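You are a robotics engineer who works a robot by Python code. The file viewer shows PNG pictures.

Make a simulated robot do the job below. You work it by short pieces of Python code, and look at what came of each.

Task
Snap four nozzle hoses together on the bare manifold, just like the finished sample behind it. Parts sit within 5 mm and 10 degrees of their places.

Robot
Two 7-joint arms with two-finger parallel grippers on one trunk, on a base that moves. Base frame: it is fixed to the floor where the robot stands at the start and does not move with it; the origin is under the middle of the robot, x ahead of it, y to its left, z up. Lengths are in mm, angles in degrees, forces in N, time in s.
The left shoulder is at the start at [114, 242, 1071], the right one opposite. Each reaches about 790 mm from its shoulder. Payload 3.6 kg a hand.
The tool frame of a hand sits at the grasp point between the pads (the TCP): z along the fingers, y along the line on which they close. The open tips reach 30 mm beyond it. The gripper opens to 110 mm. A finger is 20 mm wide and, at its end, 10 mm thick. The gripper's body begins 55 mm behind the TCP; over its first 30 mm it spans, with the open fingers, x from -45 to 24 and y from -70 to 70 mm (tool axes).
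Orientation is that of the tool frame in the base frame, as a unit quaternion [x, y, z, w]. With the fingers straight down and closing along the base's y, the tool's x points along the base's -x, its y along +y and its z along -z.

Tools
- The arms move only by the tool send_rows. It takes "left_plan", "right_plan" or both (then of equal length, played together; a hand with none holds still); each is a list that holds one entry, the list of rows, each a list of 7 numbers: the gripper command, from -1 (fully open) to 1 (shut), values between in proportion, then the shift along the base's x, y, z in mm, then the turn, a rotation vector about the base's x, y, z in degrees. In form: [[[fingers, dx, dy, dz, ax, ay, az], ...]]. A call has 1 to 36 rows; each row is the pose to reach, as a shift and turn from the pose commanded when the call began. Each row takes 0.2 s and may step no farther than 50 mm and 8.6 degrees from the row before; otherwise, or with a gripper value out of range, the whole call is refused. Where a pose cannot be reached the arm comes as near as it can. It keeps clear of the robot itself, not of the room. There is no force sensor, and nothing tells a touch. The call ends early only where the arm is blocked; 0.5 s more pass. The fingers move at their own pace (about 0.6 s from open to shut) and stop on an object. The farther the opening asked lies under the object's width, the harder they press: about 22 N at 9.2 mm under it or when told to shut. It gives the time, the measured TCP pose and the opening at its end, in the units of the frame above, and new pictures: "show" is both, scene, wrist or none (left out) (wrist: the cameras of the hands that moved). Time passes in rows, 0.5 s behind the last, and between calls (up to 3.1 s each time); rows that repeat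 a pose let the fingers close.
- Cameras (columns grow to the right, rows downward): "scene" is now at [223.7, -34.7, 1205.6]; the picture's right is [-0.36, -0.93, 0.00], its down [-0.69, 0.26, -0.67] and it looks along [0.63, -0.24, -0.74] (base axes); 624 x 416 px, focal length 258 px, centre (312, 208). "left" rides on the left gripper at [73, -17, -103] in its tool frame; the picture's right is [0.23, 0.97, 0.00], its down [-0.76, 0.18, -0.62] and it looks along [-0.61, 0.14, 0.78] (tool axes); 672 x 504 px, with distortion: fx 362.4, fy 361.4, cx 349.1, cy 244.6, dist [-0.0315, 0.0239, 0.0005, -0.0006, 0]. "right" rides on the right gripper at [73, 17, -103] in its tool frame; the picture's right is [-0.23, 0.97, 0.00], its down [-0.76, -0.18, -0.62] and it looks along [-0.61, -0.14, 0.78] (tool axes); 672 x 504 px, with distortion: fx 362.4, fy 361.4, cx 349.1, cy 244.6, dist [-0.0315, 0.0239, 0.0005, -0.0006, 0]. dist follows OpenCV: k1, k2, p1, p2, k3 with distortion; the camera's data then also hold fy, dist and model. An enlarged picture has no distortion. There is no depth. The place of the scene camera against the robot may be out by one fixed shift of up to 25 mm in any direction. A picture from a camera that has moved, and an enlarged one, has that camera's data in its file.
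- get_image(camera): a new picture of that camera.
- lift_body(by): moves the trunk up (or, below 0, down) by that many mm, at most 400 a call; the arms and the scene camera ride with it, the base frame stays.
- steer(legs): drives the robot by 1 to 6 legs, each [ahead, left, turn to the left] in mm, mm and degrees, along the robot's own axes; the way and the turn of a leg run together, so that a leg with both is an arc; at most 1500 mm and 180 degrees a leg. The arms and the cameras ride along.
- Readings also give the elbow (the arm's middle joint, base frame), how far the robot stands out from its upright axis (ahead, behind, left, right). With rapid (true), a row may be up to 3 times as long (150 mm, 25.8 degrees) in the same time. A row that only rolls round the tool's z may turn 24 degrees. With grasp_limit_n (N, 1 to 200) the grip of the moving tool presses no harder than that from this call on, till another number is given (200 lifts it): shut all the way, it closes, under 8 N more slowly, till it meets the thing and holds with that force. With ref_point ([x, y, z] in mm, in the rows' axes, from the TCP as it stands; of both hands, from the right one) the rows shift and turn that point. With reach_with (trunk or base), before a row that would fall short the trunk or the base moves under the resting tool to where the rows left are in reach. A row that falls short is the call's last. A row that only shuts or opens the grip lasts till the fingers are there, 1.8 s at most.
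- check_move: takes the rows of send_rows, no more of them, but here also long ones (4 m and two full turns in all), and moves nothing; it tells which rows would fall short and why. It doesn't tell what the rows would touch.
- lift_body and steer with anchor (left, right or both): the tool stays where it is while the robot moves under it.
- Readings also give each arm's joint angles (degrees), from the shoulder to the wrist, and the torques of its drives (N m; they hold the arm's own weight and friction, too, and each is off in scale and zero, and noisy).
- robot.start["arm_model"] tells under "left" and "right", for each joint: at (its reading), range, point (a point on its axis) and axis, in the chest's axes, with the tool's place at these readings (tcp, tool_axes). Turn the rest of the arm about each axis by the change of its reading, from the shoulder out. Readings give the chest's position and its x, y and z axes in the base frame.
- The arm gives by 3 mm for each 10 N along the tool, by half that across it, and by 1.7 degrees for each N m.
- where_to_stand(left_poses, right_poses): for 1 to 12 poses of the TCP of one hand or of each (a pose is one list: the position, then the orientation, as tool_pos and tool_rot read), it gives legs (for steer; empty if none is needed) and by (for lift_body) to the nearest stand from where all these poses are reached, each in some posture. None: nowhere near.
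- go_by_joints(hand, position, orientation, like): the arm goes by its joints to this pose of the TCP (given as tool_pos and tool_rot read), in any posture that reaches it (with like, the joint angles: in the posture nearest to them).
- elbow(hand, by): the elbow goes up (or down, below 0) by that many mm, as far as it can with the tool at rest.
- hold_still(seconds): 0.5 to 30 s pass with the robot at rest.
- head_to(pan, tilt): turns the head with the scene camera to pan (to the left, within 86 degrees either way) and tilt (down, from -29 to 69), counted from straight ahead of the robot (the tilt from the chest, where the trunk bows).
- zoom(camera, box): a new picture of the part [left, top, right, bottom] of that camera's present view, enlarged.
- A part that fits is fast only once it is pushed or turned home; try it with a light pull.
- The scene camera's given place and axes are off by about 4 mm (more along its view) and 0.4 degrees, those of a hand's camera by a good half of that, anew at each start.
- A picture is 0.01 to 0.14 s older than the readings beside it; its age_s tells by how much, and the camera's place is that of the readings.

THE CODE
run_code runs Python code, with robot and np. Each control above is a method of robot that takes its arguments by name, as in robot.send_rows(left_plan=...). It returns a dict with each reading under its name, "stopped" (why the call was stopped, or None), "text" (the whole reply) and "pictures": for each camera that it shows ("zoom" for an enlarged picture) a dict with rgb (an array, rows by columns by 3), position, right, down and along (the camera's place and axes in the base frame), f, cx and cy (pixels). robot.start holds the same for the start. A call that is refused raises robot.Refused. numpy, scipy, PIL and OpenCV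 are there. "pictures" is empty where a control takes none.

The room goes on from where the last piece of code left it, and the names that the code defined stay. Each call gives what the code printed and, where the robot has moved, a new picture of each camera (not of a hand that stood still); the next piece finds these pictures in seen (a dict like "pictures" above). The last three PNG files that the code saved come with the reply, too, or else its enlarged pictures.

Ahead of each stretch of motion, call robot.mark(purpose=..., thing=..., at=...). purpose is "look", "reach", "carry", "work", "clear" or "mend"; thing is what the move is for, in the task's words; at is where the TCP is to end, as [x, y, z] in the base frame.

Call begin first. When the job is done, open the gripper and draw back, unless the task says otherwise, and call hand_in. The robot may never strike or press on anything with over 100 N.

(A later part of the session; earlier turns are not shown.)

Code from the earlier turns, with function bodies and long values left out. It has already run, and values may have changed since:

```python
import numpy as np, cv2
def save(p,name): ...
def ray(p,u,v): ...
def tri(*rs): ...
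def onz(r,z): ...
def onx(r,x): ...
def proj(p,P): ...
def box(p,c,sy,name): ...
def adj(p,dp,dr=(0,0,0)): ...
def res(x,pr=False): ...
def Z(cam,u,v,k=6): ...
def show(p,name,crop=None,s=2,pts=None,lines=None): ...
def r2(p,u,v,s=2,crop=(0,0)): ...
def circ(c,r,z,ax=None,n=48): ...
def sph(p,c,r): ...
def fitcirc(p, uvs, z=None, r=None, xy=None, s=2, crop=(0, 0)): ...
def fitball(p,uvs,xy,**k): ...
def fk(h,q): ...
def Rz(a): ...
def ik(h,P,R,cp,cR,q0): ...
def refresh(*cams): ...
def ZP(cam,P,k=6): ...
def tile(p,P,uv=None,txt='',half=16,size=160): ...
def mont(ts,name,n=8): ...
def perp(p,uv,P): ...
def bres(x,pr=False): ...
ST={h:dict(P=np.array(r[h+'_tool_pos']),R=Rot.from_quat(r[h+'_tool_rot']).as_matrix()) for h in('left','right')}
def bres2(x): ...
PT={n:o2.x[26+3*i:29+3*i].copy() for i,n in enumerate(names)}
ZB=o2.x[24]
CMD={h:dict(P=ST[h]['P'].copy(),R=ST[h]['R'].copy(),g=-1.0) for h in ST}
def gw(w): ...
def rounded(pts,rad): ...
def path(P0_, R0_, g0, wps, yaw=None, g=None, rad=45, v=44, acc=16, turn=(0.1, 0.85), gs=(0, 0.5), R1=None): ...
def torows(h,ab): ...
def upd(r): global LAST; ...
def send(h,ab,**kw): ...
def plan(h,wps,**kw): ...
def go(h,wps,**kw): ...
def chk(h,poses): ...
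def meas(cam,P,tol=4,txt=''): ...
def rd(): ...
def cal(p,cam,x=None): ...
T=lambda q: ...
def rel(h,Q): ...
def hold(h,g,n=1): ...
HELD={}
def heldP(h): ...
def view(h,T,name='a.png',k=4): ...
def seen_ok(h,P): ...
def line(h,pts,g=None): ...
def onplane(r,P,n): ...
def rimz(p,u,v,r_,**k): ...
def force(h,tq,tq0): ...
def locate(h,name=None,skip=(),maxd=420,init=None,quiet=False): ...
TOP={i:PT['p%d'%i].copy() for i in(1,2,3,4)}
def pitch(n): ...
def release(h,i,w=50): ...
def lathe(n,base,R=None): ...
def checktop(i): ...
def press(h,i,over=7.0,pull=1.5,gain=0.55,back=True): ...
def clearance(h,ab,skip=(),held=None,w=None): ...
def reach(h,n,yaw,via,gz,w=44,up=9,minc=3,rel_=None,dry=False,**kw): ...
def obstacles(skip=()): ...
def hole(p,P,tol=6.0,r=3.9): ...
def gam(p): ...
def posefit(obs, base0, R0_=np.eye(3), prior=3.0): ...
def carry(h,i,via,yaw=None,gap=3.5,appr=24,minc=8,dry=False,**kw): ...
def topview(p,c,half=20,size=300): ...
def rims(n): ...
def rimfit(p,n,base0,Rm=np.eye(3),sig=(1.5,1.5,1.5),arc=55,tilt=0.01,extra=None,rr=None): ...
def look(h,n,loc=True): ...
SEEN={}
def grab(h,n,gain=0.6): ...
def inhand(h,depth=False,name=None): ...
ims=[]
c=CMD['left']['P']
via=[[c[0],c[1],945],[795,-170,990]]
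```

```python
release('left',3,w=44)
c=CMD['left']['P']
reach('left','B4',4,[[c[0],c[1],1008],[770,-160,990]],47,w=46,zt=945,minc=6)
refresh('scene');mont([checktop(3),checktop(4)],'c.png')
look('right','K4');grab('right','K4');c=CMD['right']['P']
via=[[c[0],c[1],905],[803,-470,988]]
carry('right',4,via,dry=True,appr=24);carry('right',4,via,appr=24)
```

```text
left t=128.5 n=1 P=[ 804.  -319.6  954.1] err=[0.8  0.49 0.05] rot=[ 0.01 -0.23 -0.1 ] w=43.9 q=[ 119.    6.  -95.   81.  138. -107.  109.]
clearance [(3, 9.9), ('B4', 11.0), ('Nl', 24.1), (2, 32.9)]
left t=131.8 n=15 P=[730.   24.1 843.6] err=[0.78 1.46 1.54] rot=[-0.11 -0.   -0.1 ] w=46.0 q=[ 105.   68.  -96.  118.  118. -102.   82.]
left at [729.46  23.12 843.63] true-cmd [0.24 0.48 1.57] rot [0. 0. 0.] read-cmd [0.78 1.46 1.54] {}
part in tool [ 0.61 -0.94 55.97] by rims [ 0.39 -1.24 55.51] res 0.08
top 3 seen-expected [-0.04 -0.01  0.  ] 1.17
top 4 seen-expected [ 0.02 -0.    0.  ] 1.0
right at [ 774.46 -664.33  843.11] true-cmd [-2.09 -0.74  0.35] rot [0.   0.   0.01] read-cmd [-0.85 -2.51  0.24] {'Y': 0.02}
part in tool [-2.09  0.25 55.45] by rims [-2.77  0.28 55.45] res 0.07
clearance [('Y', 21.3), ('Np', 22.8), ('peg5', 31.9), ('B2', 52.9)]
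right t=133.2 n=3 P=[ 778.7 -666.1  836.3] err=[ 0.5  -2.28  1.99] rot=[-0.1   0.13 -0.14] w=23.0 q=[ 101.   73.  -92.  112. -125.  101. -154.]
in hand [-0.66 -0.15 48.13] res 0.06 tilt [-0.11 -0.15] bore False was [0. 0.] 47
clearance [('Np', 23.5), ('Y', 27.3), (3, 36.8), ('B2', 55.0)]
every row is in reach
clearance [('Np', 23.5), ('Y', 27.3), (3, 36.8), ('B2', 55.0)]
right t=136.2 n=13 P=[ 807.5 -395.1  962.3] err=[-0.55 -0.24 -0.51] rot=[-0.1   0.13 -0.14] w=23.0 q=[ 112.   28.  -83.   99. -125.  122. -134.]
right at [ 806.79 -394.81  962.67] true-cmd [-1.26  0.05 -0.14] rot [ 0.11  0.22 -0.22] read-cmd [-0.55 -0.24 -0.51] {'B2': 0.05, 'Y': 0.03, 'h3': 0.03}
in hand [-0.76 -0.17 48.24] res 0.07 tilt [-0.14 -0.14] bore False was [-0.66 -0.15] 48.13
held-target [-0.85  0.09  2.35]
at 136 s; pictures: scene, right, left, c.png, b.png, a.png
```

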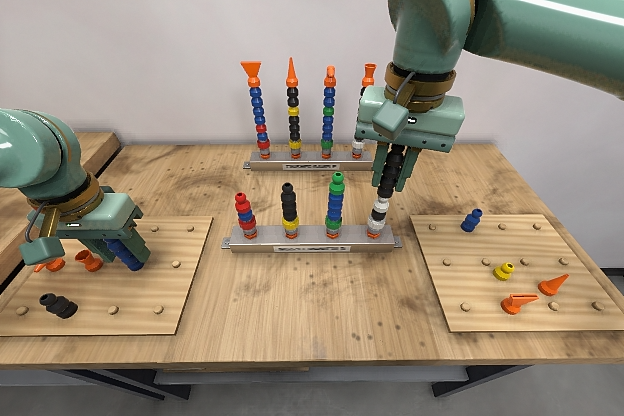

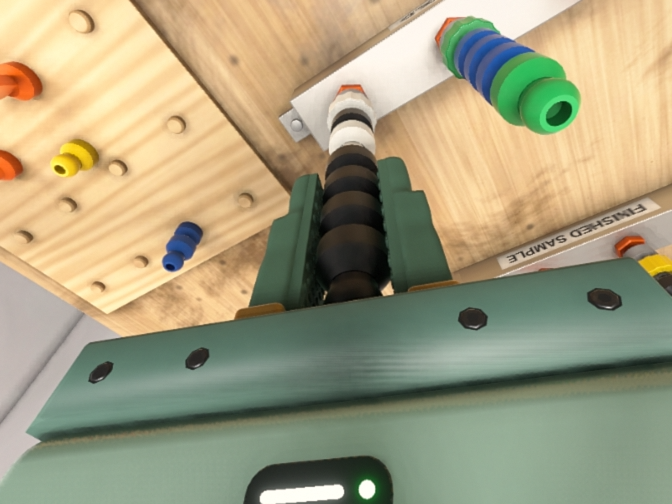

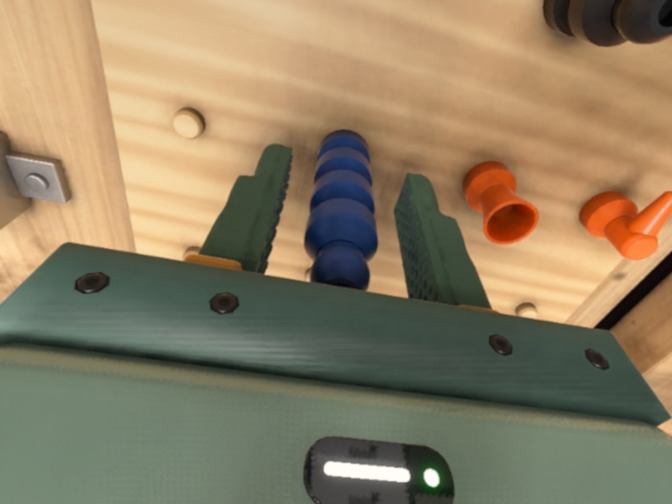

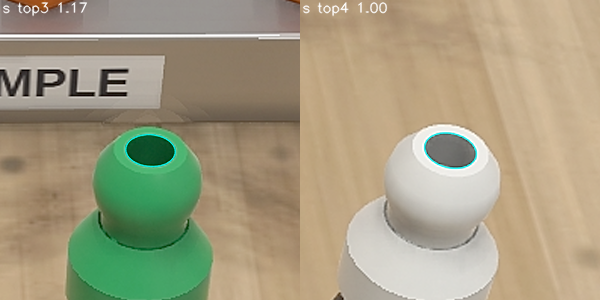

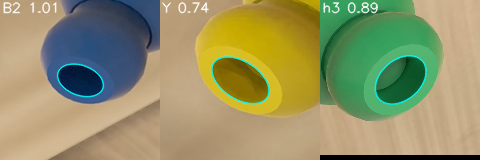

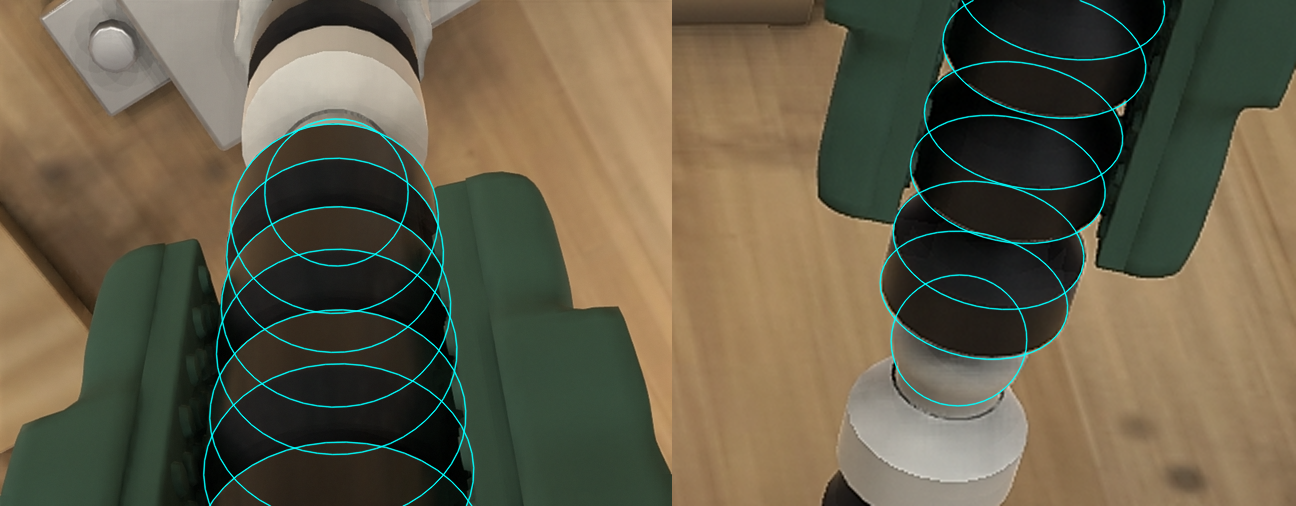

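```python
press('right',4,over=6.5,pull=0.8,gain=0.6)
```

```text
right t=138.4 n=9 P=[ 809.6 -395.6  949.3] err=[ 1.04 -0.69 -1.36] rot=[ 0.28  0.43 -0.02] w=23.0 q=[ 110.   29.  -84.   99. -126.  121. -133.]
right at [ 808.31 -395.32  949.15] true-cmd [-0.25 -0.4  -1.5 ] rot [ 0.2   0.47 -0.22] read-cmd [ 1.04 -0.69 -1.36] {'B2': 0.08, 'Y': 0.04, 'h3': 0.05}
in hand [-0.71 -0.14 48.16] res 0.07 tilt [-0.13 -0.22] bore False was [-0.76 -0.17] 48.24
held-target [  0.42  -0.29 -11.09]
at 138 s; pictures: scene, right, b.png, a.png
```

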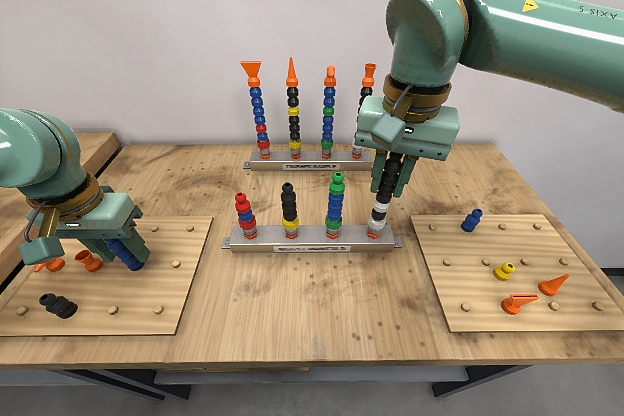

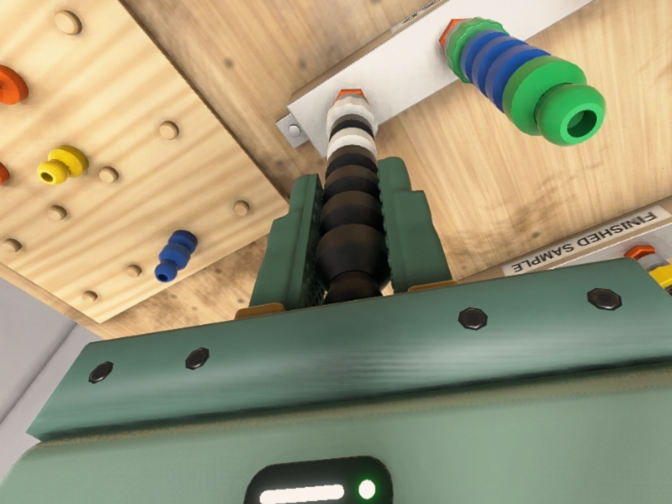

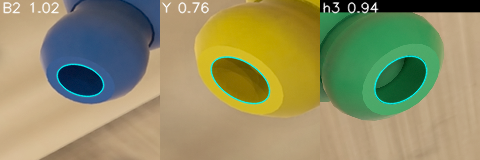

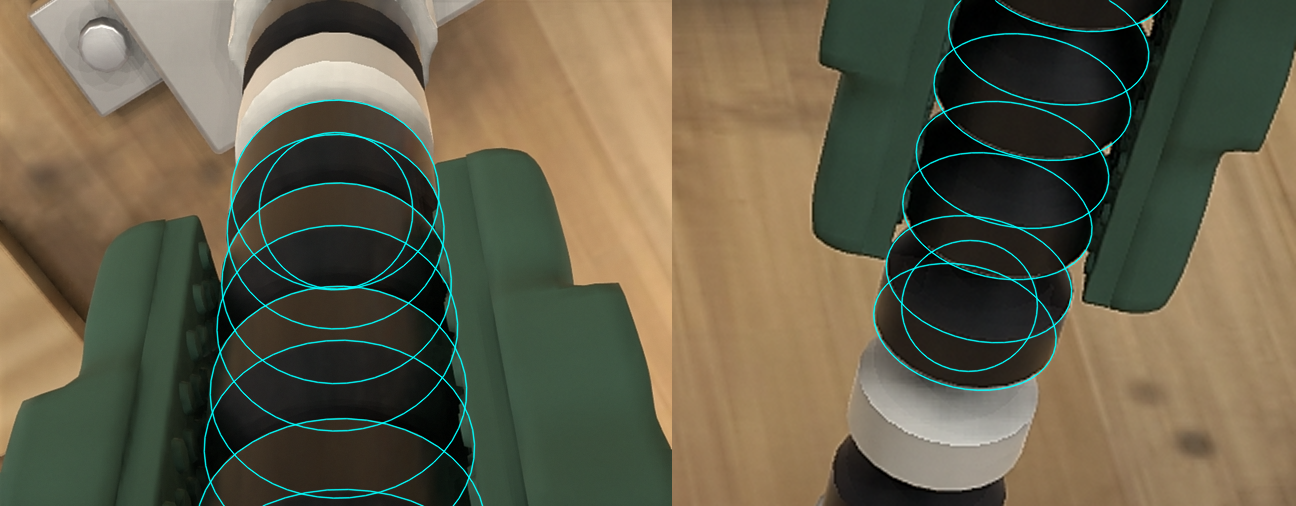

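```python
release('right',4,w=48)
c=CMD['right']['P'];bk=CMD['right']['R'][:,0]
via=[c+bk*62+[0,0,18]]
reach('right','Y',2,via,31.3,w=42,zt=900,dry=True,minc=5,rad=30,gs=(0.3,0.6),turn=(0.3,0.8))
```

```text
right t=139.3 n=1 P=[ 809.5 -396.8  951.7] err=[ 0.94 -1.89  1.04] rot=[-0.24 -0.09 -0.14] w=48.0 q=[ 111.   29.  -84.   99. -126.  121. -133.]
clearance [(4, 7.4), ('peg5', 7.6), ('Y', 9.0), ('Np', 15.5)]
every row is in reach
at 139 s; pictures: scene, right
```

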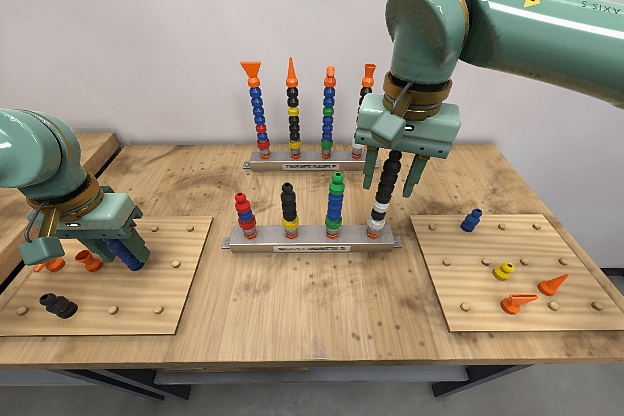

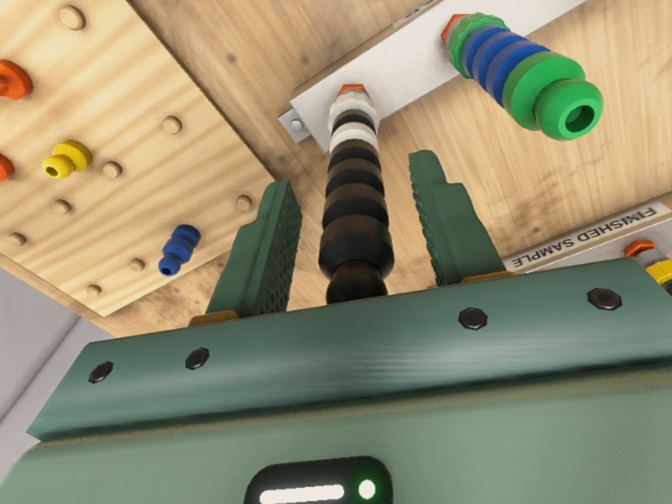

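```python
via=[c+bk*68+[0,0,26]]
reach('right','Y',2,via,31.3,w=42,zt=905,minc=5,rad=30,gs=(0.3,0.6),turn=(0.3,0.8))
refresh('scene');mont([checktop(3),checktop(4)],'c.png')
```

```text
clearance [('peg5', 7.6), ('Y', 9.0), (4, 11.7), ('Np', 15.5)]
right t=142.3 n=13 P=[ 750.5 -611.5  827.6] err=[ 1.2  -1.2   0.54] rot=[0.   0.   0.18] w=42.1 q=[  98.   70.  -92.  121. -128.  101. -158.]
right at [ 749.37 -610.61  827.35] true-cmd [ 0.07 -0.31  0.29] rot [ 0.  0. -0.] read-cmd [ 1.2  -1.2   0.54] {'Y': 0.01}
part in tool [ 0.1  -0.69 39.69] by rims [-0.21 -0.79 39.08] res 0.06
top 3 seen-expected [-0.   -0.04  0.  ] 1.17
top 4 seen-expected [-0.08 -0.01  0.  ] 1.47
at 142 s; pictures: scene, right, b.png, a.png, c.png
```

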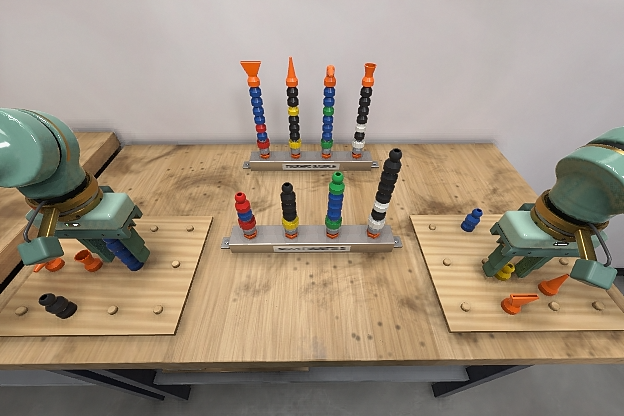

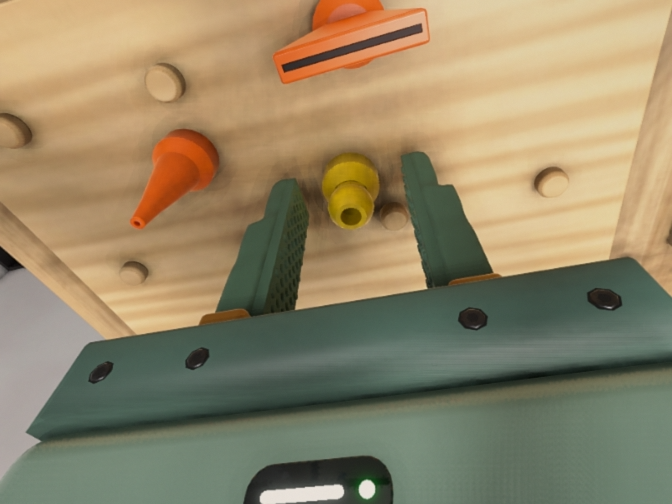

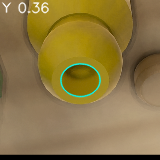

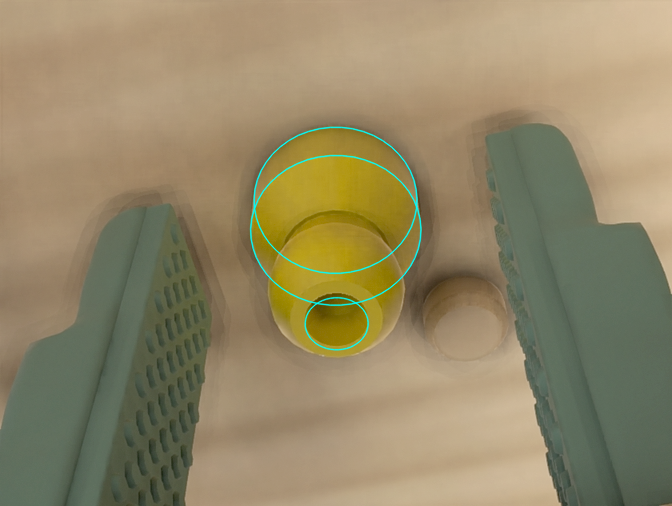

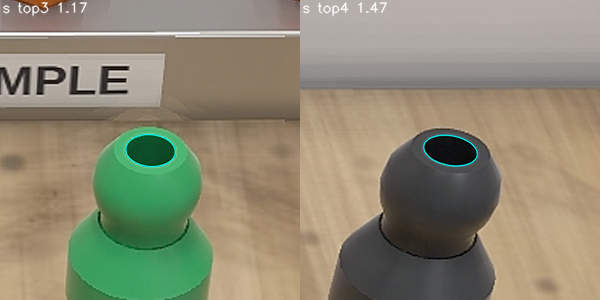

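```python
PF=ZP('right',[*PT['Nf'][:2],ZB+42],3);show(PF,'c.png',s=1.5)
b,tl,e=rimfit(ZP('right',[*PT['Np'][:2],ZB+15],3),'Np',np.array([*PT['Np'][:2],ZB]),sig=(2,2,.3));print('Np',b,e)
grab('right','Y');c=CMD['right']['P']
via=[[c[0],c[1],895],[740,-460,975],[742,-250,990]]
carry('right',2,via,dry=True,appr=24,minc=7);carry('right',2,via,appr=24,minc=7)
```

```text
Np [ 726.51 -675.58  787.38] 0.1293647328043567
clearance [('peg5', 6.0), ('Np', 15.1), ('Nf', 25.5), ('B2', 61.1)]
right t=143.6 n=3 P=[ 748.2 -610.2  819.4] err=[-1.24  0.57  0.12] rot=[0.   0.   0.18] w=22.9 q=[  97.   69.  -92.  121. -128.  100. -158.]
in hand [-0.64 -0.   31.03] res 0.04 tilt [0. 0.] bore False was [0. 0.] 31.3
clearance [('Nf', 23.3), ('Np', 24.1), (4, 32.9), (3, 38.0)]
every row is in reach
clearance [('Nf', 23.3), ('Np', 24.1), (4, 32.9), (3, 38.0)]
right t=147.3 n=16 P=[ 799.2 -245.3  967.2] err=[1.51 0.46 1.54] rot=[0.   0.   0.18] w=22.9 q=[ 114.    2.  -86.   78. -123.  119. -143.]
right at [ 798.36 -245.87  967.68] true-cmd [ 0.67 -0.11  2.02] rot [-0.06  0.02  0.14] read-cmd [1.51 0.46 1.54] {'h1': 0.04, 'h3': 0.05}
in hand [-0.53  0.07 30.68] res 0.16 tilt [0. 0.] bore True was [-0.64 -0.  ] 31.03
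held-target [ 1.05 -0.07  4.97]
at 147 s; pictures: scene, right, c.png, b.png, a.png
```

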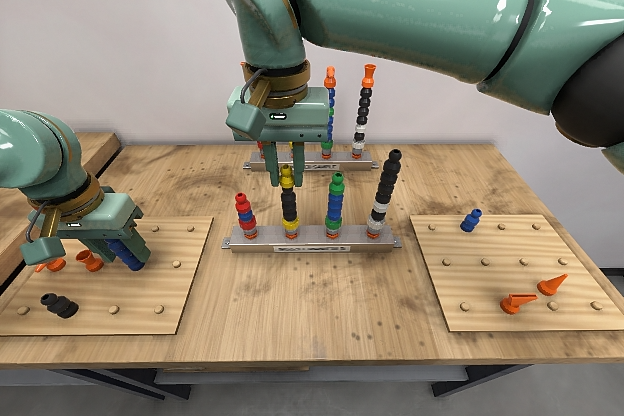

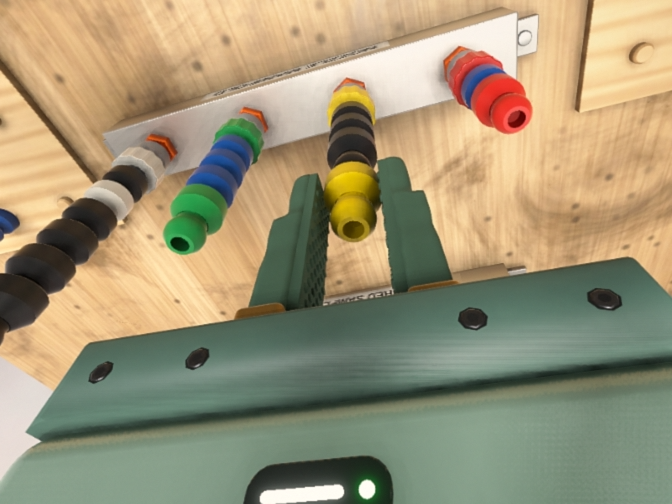

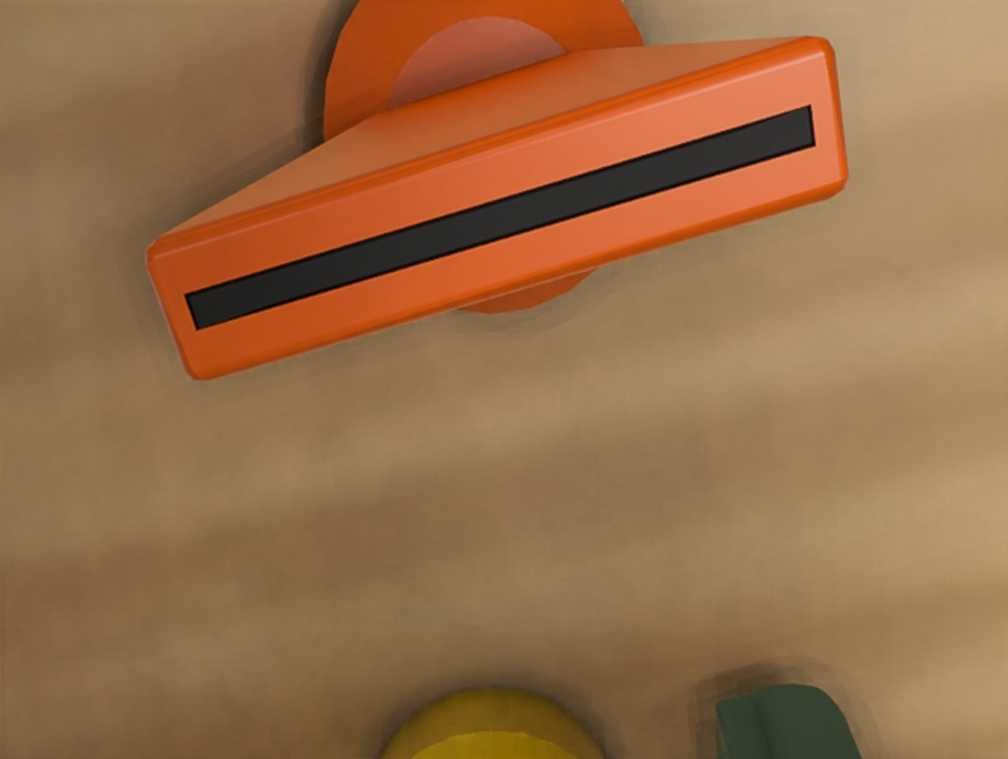

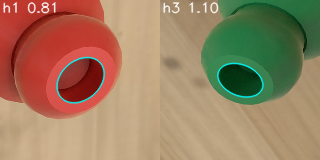

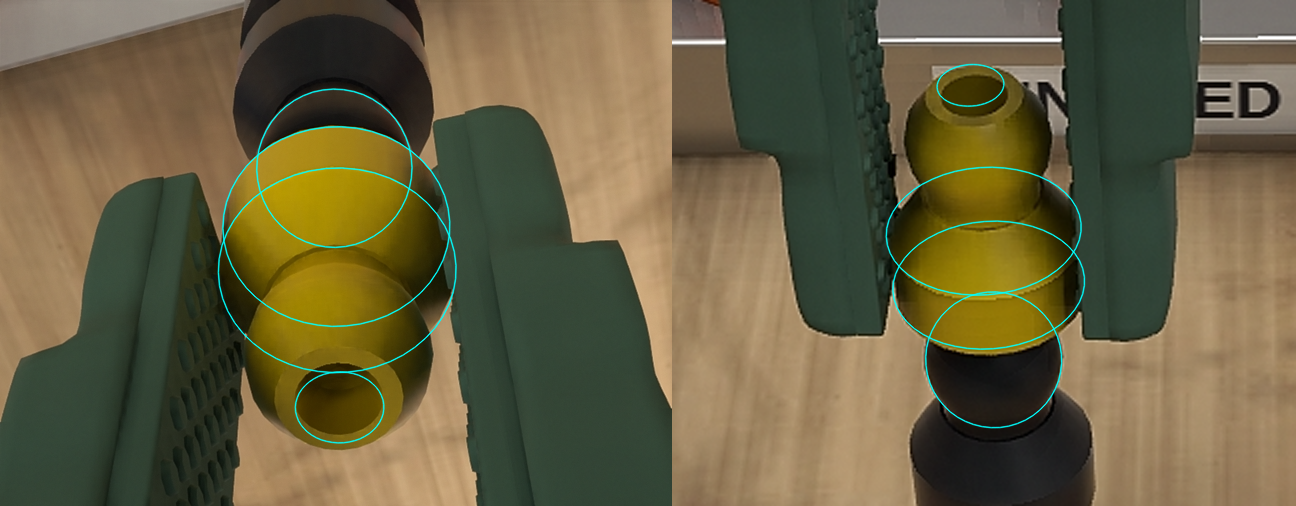

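```python
a_=onz(r2(PF,192,311,s=1.5),ZB+42);b_=onz(r2(PF,812,126,s=1.5),ZB+42);print('fan',a_,b_,(a_+b_)/2,np.degrees(np.arctan2(a_[0]-b_[0],b_[1]-a_[1])))
HELD['right'].update(zb=31.5,xy=np.array([-0.6,0.]))
press('right',2,over=6.5,pull=0.8,gain=0.5)
```

```text
fan [ 693.53 -618.24  829.66] [ 691.21 -582.74  829.66] [ 692.37 -600.49  829.66] 3.7427499089843943
right t=149.3 n=9 P=[ 797.5 -246.3  954.2] err=[ 0.37 -0.61  2.49] rot=[ 0.   -0.    0.06] w=22.9 q=[ 112.    3.  -86.   79. -123.  118. -142.]
right at [ 796.9  -245.62  953.83] true-cmd [-0.23  0.08  2.12] rot [-0.03  0.01  0.05] read-cmd [ 0.37 -0.61  2.49] {'h1': 0.02, 'h3': 0.02}
in hand [-0.51  0.1  30.54] res 0.19 tilt [0. 0.] bore True was [-0.6  0. ] 31.5
held-target [-0.42  0.23 -8.73]
at 149 s; pictures: scene, right, b.png, a.png
```

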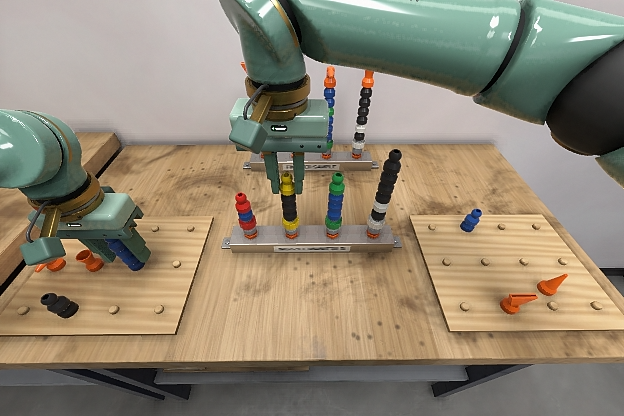

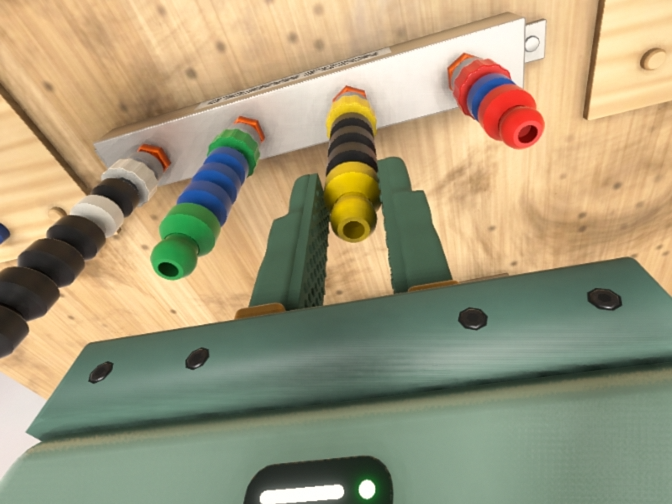

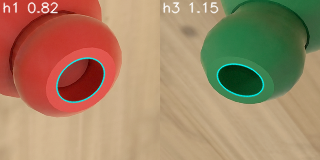

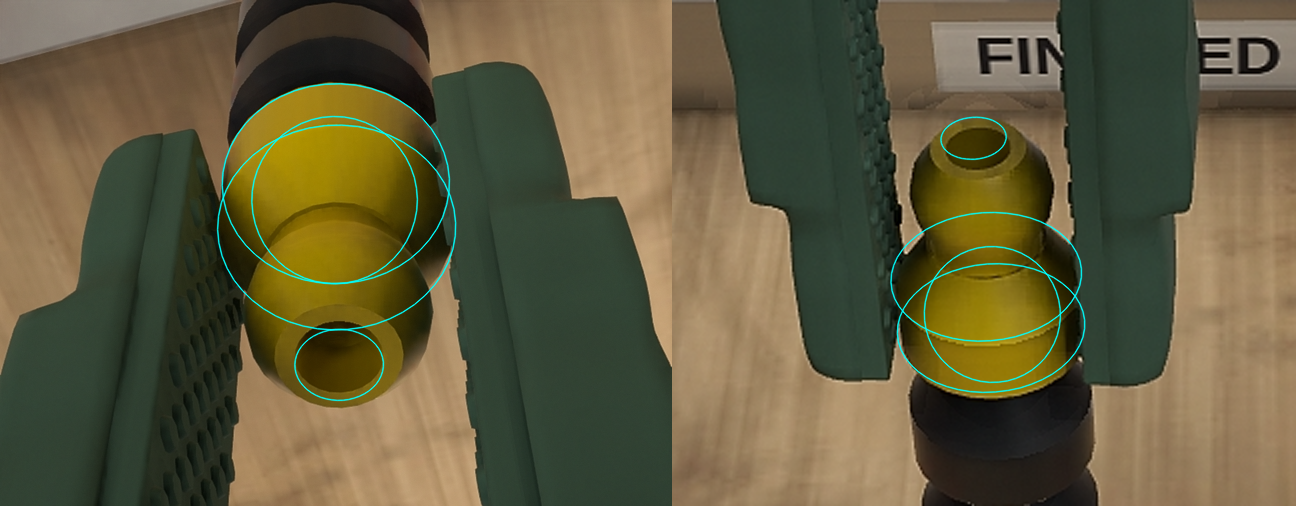

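```python
E_=TOP[2]+[0,0,20]
a=meas('scene',E_,tol=3);b=meas('right',E_,tol=3);print(a['Q']-E_,a['s'],b['Q']-E_,b['s'],tri(a['ray'],b['ray'])[0]-E_)
c3=meas('scene',TOP[3],tol=3);c1=meas('scene',TOP[1],tol=3);print(c3['Q']-TOP[3],c1['Q']-TOP[1])
mont([a['tile'],b['tile']],'b.png')
p=ZP('scene',E_-[0,0,30]);off=(c3['Q']-TOP[3]+c1['Q']-TOP[1])/2
show(gam(p),'a.png',crop=[212,58,412,358],s=3.5,lines=lathe('Y',TOP[2]-[0,0,10.6]+off)[:2]+lathe('Y',TOP[2]-[0,0,30.6]+off)[:2]+[circ(E_+off,3.9,0)])
```

```text
[ 0.35 -0.02  0.  ] 0.6265621 [0.26 0.18 0.  ] 0.52658385 [ 0.5   0.09 -0.21]
[-0.1  -0.03  0.  ] [ 0.01 -0.08  0.  ]
at 149 s; pictures: b.png, a.png
```

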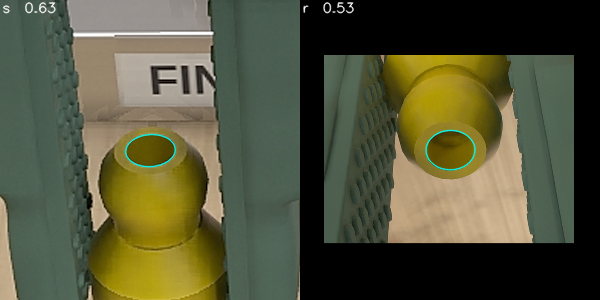

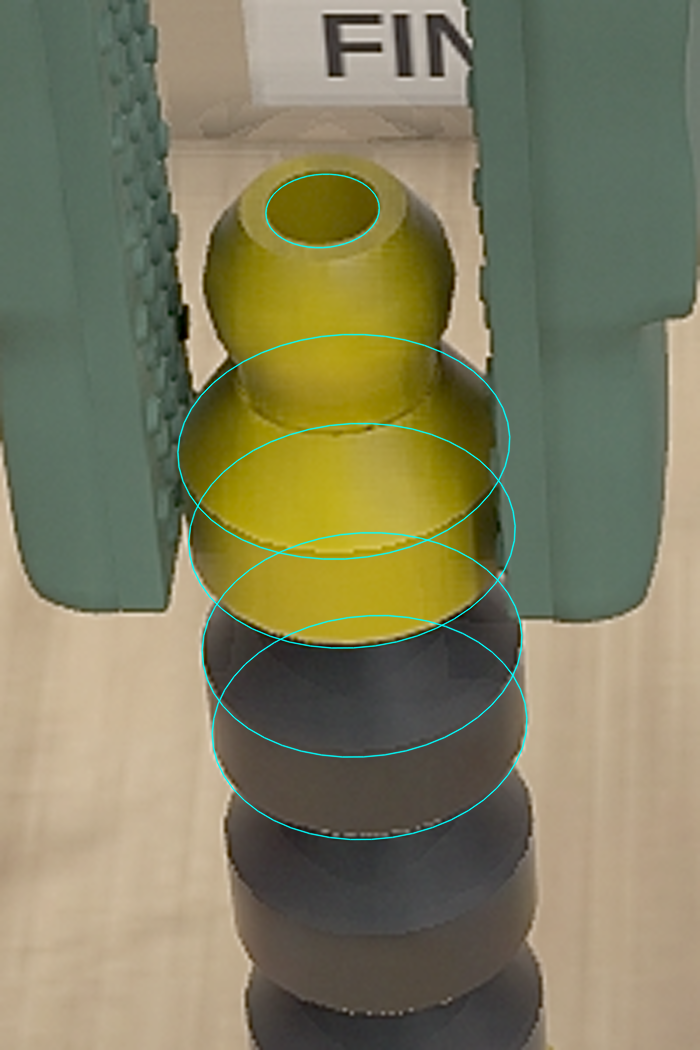

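```python
z0=ST['right']['P'].copy()
send('right',line('right',[CMD['right']['P']+[0,0,1.5]]));locate('right',skip=('h2',),init=z0);print(ST['right']['P']-z0)
a=meas('scene',E_,tol=3);c3=meas('scene',TOP[3],tol=3);print(a['Q']-E_,c3['Q']-TOP[3]);mont([a['tile']],'a.png')
```

```text
right t=149.6 n=1 P=[ 797.3 -246.5  954.2] err=[ 0.17 -0.81  0.99] rot=[ 0.12 -0.11  0.06] w=22.9 q=[ 112.    3.  -86.   79. -123.  117. -141.]
right at [ 796.79 -245.72  953.85] true-cmd [-0.34 -0.02  0.64] rot [-0.03  0.01  0.04] read-cmd [ 0.17 -0.81  0.99] {'h1': 0.02, 'h3': 0.02}
[-0.12 -0.1   0.02]
[0.43 0.11 0.  ] [0.04 0.13 0.  ]
at 150 s; pictures: scene, a.png
```

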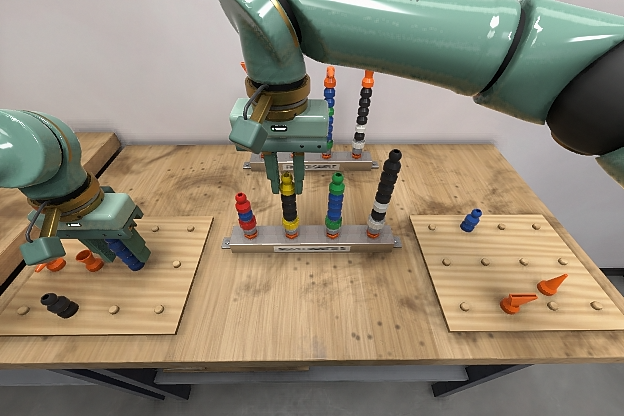

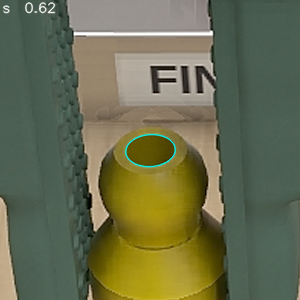

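```python
release('right',2,w=46)
c=CMD['right']['P']
via=[[c[0]-62,c[1]-4,982],[742,-470,975]]
reach('right','B2',-8,via,33,w=44,zt=915,dry=True,minc=6,rad=35,gs=(0.3,0.6))
reach('right','B2',-8,via,33,w=44,zt=915,minc=6,rad=35,gs=(0.3,0.6))
refresh('scene');mont([checktop(2),checktop(3),checktop(4)],'c.png')
look('left','B4');grab('left','B4');c=CMD['left']['P']
via=[[c[0],c[1],915],[785,-120,988]]
carry('left',1,via,appr=24)
```

```text
right t=150.2 n=1 P=[ 797.7 -245.9  953.9] err=[ 0.57 -0.21  0.69] rot=[0.23 0.   0.06] w=45.8 q=[ 112.    3.  -86.   79. -123.  117. -141.]
clearance [(2, 9.9), ('B2', 10.1), (3, 25.1), (4, 32.5)]
every row is in reach
clearance [(2, 9.9), ('B2', 10.1), (3, 25.1), (4, 32.5)]
right t=153.8 n=16 P=[ 851.3 -590.1  831.1] err=[ 0.02 -1.54  2.34] rot=[-0.14 -0.33  0.09] w=44.0 q=[  98.   54.  -89.   97. -128.  103. -158.]
right at [ 850.34 -589.37  829.52] true-cmd [-0.95 -0.81  0.76] rot [-0. -0.  0.] read-cmd [ 0.02 -1.54  2.34] {'B2': 0.02}
part in tool [-0.97 -0.06 41.86] by rims [-2.5  -0.34 43.04] res 0.06
top 2 seen-expected [ 0.03 -0.    0.  ] 1.01
top 3 seen-expected [-0.02  0.02  0.  ] 1.18
top 4 seen-expected [-0.11  0.07  0.  ] 1.46
left at [729.41  23.22 843.83] true-cmd [0.19 0.58 1.77] rot [0. 0. 0.] read-cmd [0.68 1.66 1.94] {}
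part in tool [ 0.56 -1.04 56.17] by rims [ 0.41 -1.53 55.66] res 0.09
clearance [('Nl', 21.7), ('peg3', 31.2), ('K2', 62.9), ('peg0', 67.6)]
left t=155.0 n=3 P=[728.7  22.2 834.9] err=[-0.34  0.49  1.5 ] rot=[-0.12  0.11 -0.1 ] w=23.3 q=[ 103.   67.  -96.  117.  116. -100.   82.]
in hand [-0.07 -0.09 46.82] res 0.08 tilt [ 0.13 -0.07] bore False was [0. 0.] 47
clearance [('Nl', 33.2), (2, 37.5), ('K2', 68.3), ('N9', 88.8)]
left t=157.9 n=12 P=[ 794.6 -170.7  963.1] err=[0.66 0.29 2.2 ] rot=[-0.12  0.11 -0.1 ] w=23.3 q=[ 120.   31.  -94.  100.  139. -111.  105.]
left at [ 793.71 -170.46  962.21] true-cmd [-0.24  0.54  1.31] rot [ 0.01  0.   -0.01] read-cmd [0.66 0.29 2.2 ] {'h2': 0.01}
in hand [-0.09 -0.09 46.85] res 0.1 tilt [0.15 0.04] bore False was [-0.07 -0.09] 46.82
held-target [1.27 0.55 3.18]
at 158 s; pictures: scene, right, left, c.png, b.png, a.png
```

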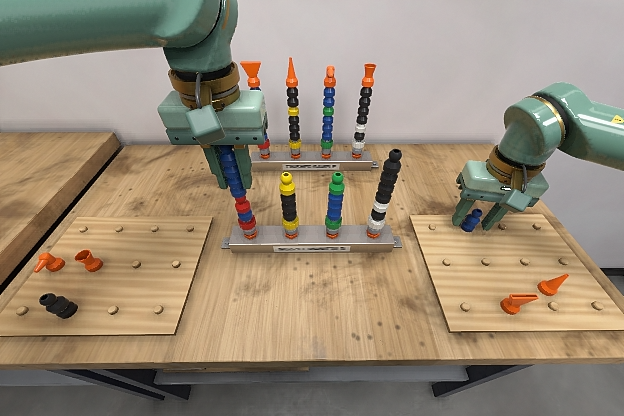

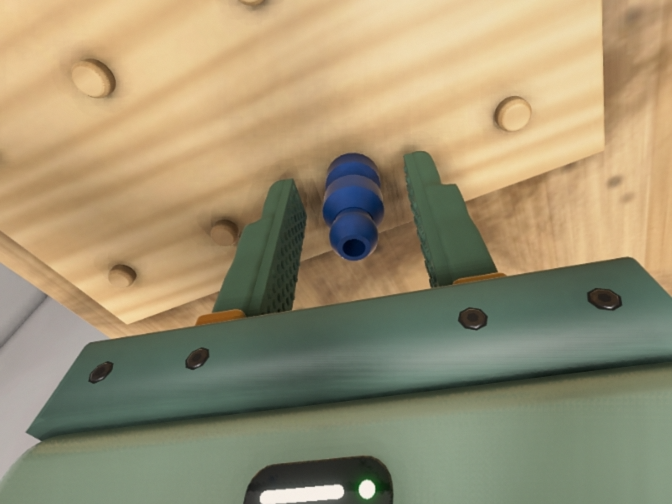

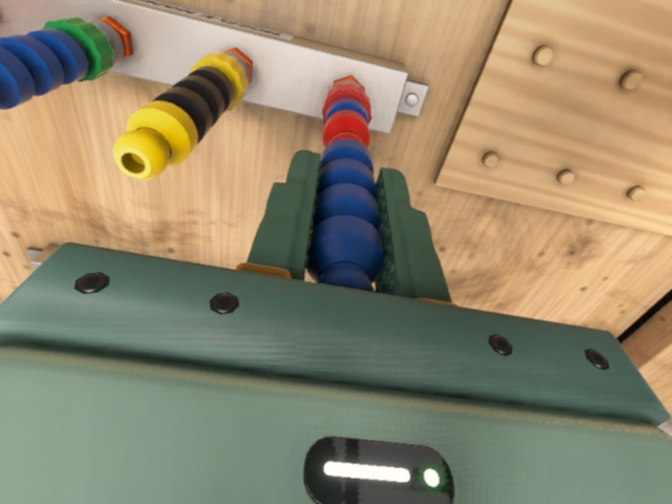

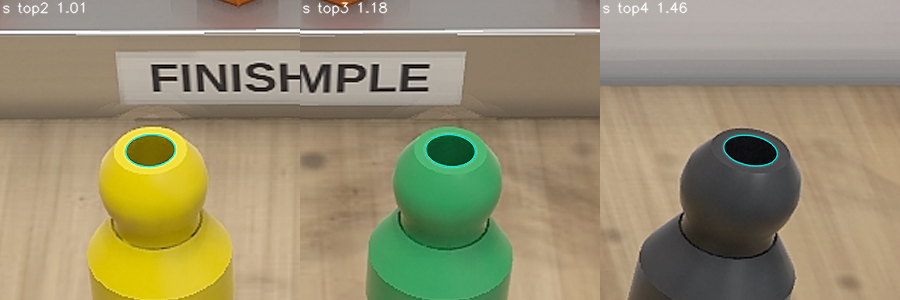

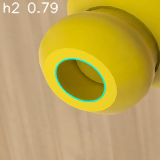

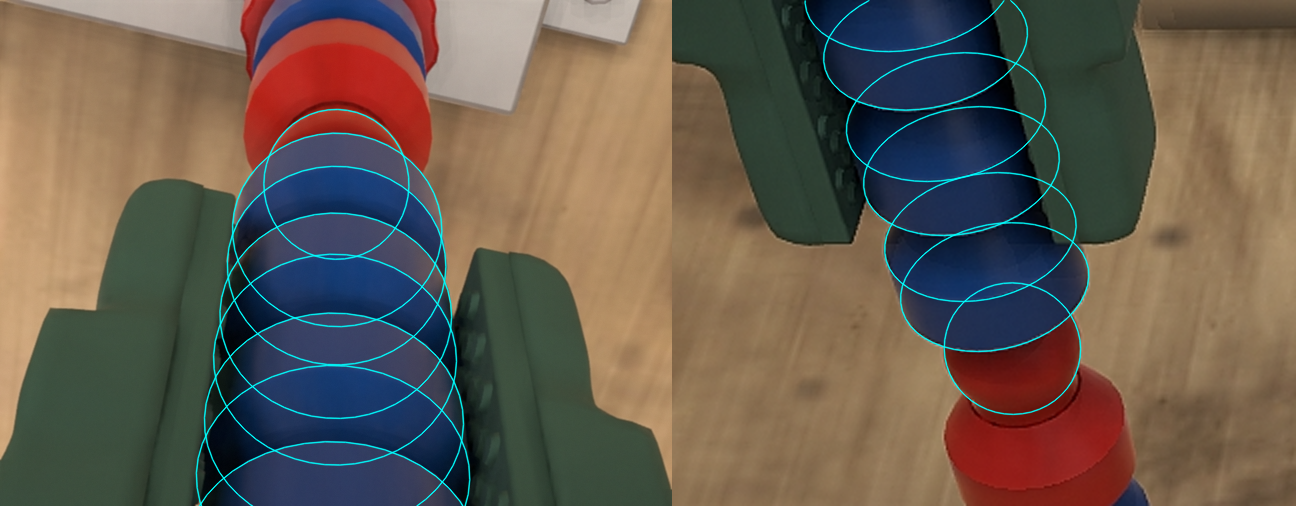

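```python
press('left',1,over=6.5,pull=1.2,gain=0.6)
```

```text
left t=159.8 n=9 P=[ 793.7 -171.5  948. ] err=[ 0.52 -0.18 -0.32] rot=[-0.24  0.34 -0.1 ] w=23.3 q=[ 118.   32.  -94.  101.  137. -110.  105.]
left at [ 792.76 -170.81  948.57] true-cmd [-0.42  0.51  0.24] rot [-0.    0.    0.01] read-cmd [ 0.52 -0.18 -0.32] {'h2': 0.01}
in hand [-0.02 -0.1  46.74] res 0.1 tilt [0.12 0.05] bore False was [-0.09 -0.09] 46.85
held-target [  0.26   0.17 -10.36]
at 160 s; pictures: scene, left, b.png, a.png
```

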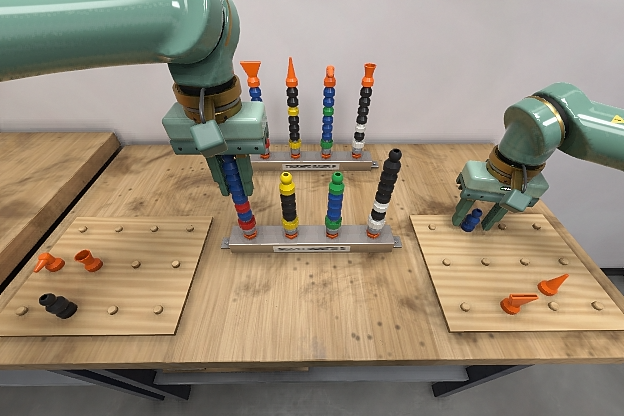

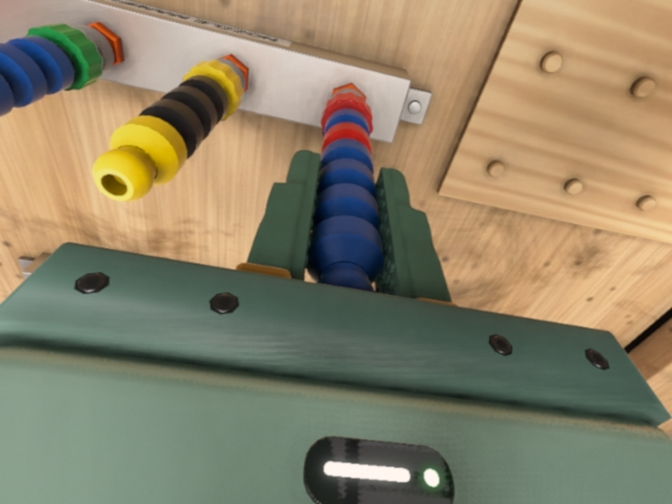

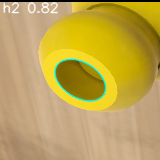

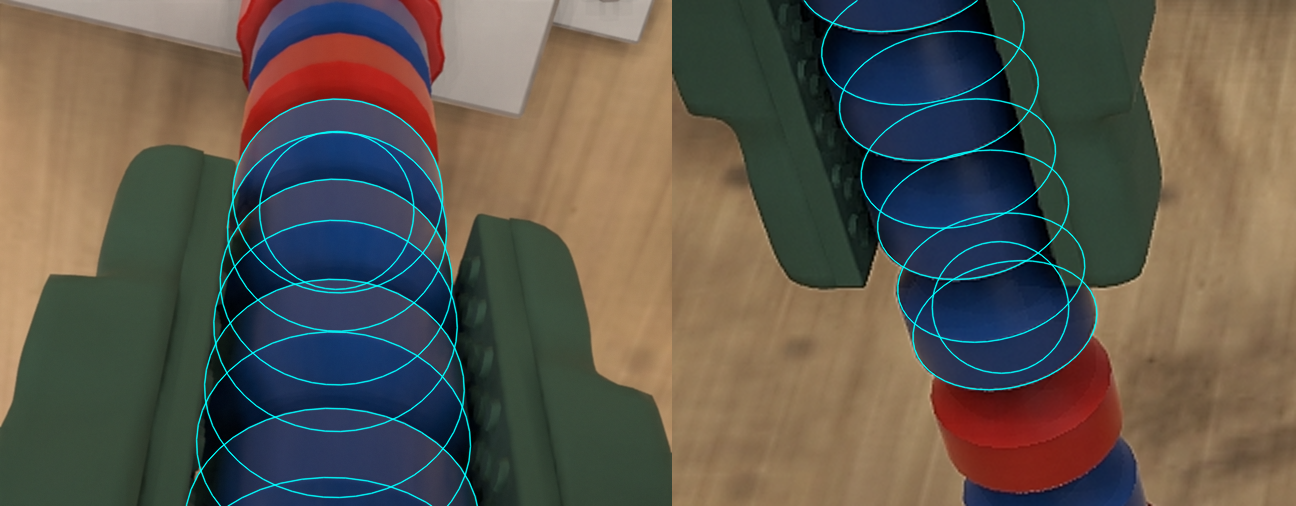

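```python
release('left',1,w=48)
c=CMD['left']['P'];bk=CMD['left']['R'][:,0]
reach('left','K2',4,[c+bk*68+[0,0,26]],32.5,w=44,zt=915,minc=6,rad=30,gs=(0.3,0.6))
refresh('scene');mont([checktop(1),checktop(2)],'c.png')
```

```text
left t=160.7 n=1 P=[ 793.3 -169.8  949.4] err=[0.12 1.52 1.08] rot=[ 0.11  0.   -0.1 ] w=48.5 q=[ 118.   31.  -94.  101.  137. -110.  105.]
clearance [('K2', 10.0), (1, 11.3), (2, 22.9), ('peg2', 31.6)]
left t=163.9 n=14 P=[645.1  88.2 827.7] err=[0.45 1.25 0.14] rot=[ 0.11  0.   -0.22] w=44.2 q=[ 106.   88. -101.  129.  113.  -98.   72.]
left at [645.03  88.26 828.81] true-cmd [0.38 1.31 1.25] rot [-0.  0.  0.] read-cmd [0.45 1.25 0.14] {'K2': 0.01}
part in tool [ 0.8  -1.76 41.15] by rims [ 1.08 -1.84 40.03] res 0.06
top 1 seen-expected [-0.04 -0.15  0.  ] 1.14
top 2 seen-expected [ 0.08 -0.08  0.  ] 1.03
at 164 s; pictures: scene, left, b.png, a.png, c.png
```

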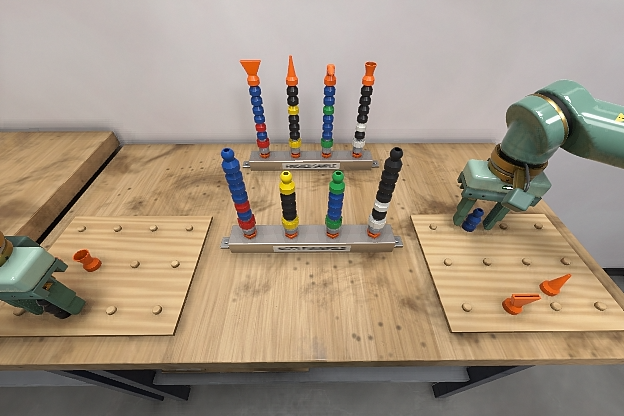

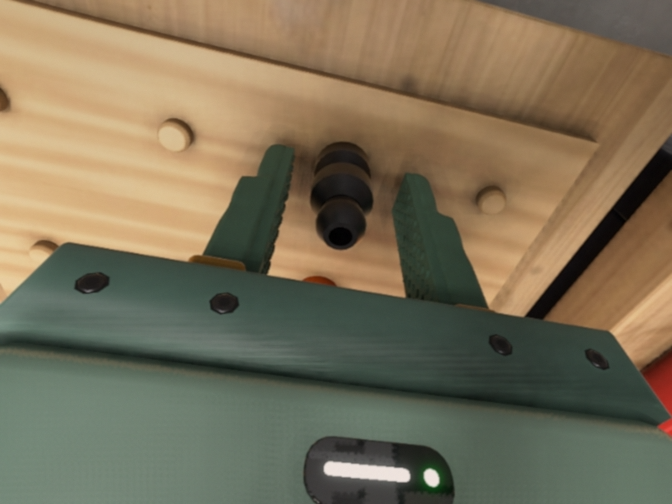

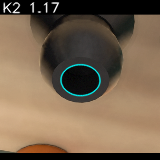

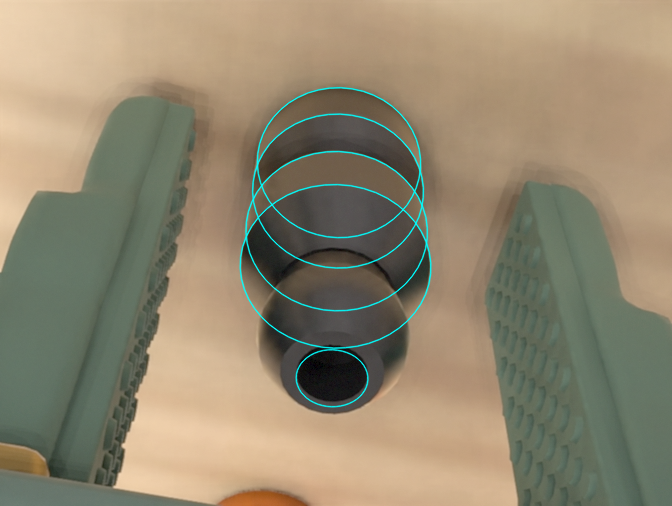

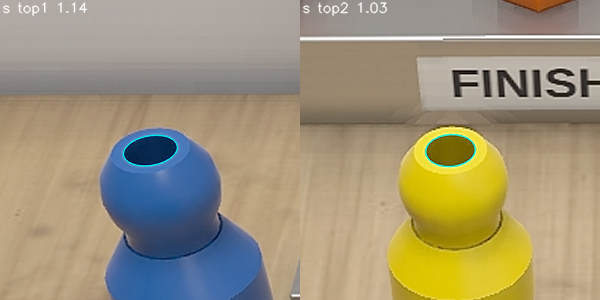

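```python
grab('left','K2');c=CMD['left']['P']
via=[[c[0],c[1],895],[745,-238,1012]]
carry('left',2,via,appr=24,dry=True);carry('left',2,via,appr=24)
```

```text
clearance [('peg2', 31.7), ('N9', 48.3), ('Nl', 55.7), ('peg4', 95.5)]
left t=165.0 n=3 P=[644.9  87.1 821.3] err=[0.81 1.29 1.28] rot=[ 0.11  0.   -0.22] w=23.5 q=[ 105.   88. -102.  129.  112.  -97.   71.]
in hand [ 0.59 -0.07 33.29] res 0.07 tilt [-0.01  0.09] bore True was [0. 0.] 32.5
clearance [(1, 35.3), (3, 44.6), ('Nl', 54.5), ('N9', 55.8)]
every row is in reach
clearance [(1, 35.3), (3, 44.6), ('Nl', 54.5), ('N9', 55.8)]
left t=168.6 n=16 P=[ 800.2 -245.1  985.1] err=[ 0.29  0.53 -2.11] rot=[ 0.11  0.12 -0.22] w=23.5 q=[ 123.   18.  -94.   91.  143. -112.  109.]
left at [ 798.93 -245.93  986.43] true-cmd [-0.99 -0.3  -0.79] rot [ 0.05  0.03 -0.12] read-cmd [ 0.29  0.53 -2.11] {'h3': 0.05, 'h1': 0.04}
in hand [ 0.41 -0.02 33.57] res 0.07 tilt [0.1  0.05] bore True was [ 0.59 -0.07] 33.29
held-target [ 0.67 -0.2   0.83]
at 169 s; pictures: scene, left, b.png, a.png
```

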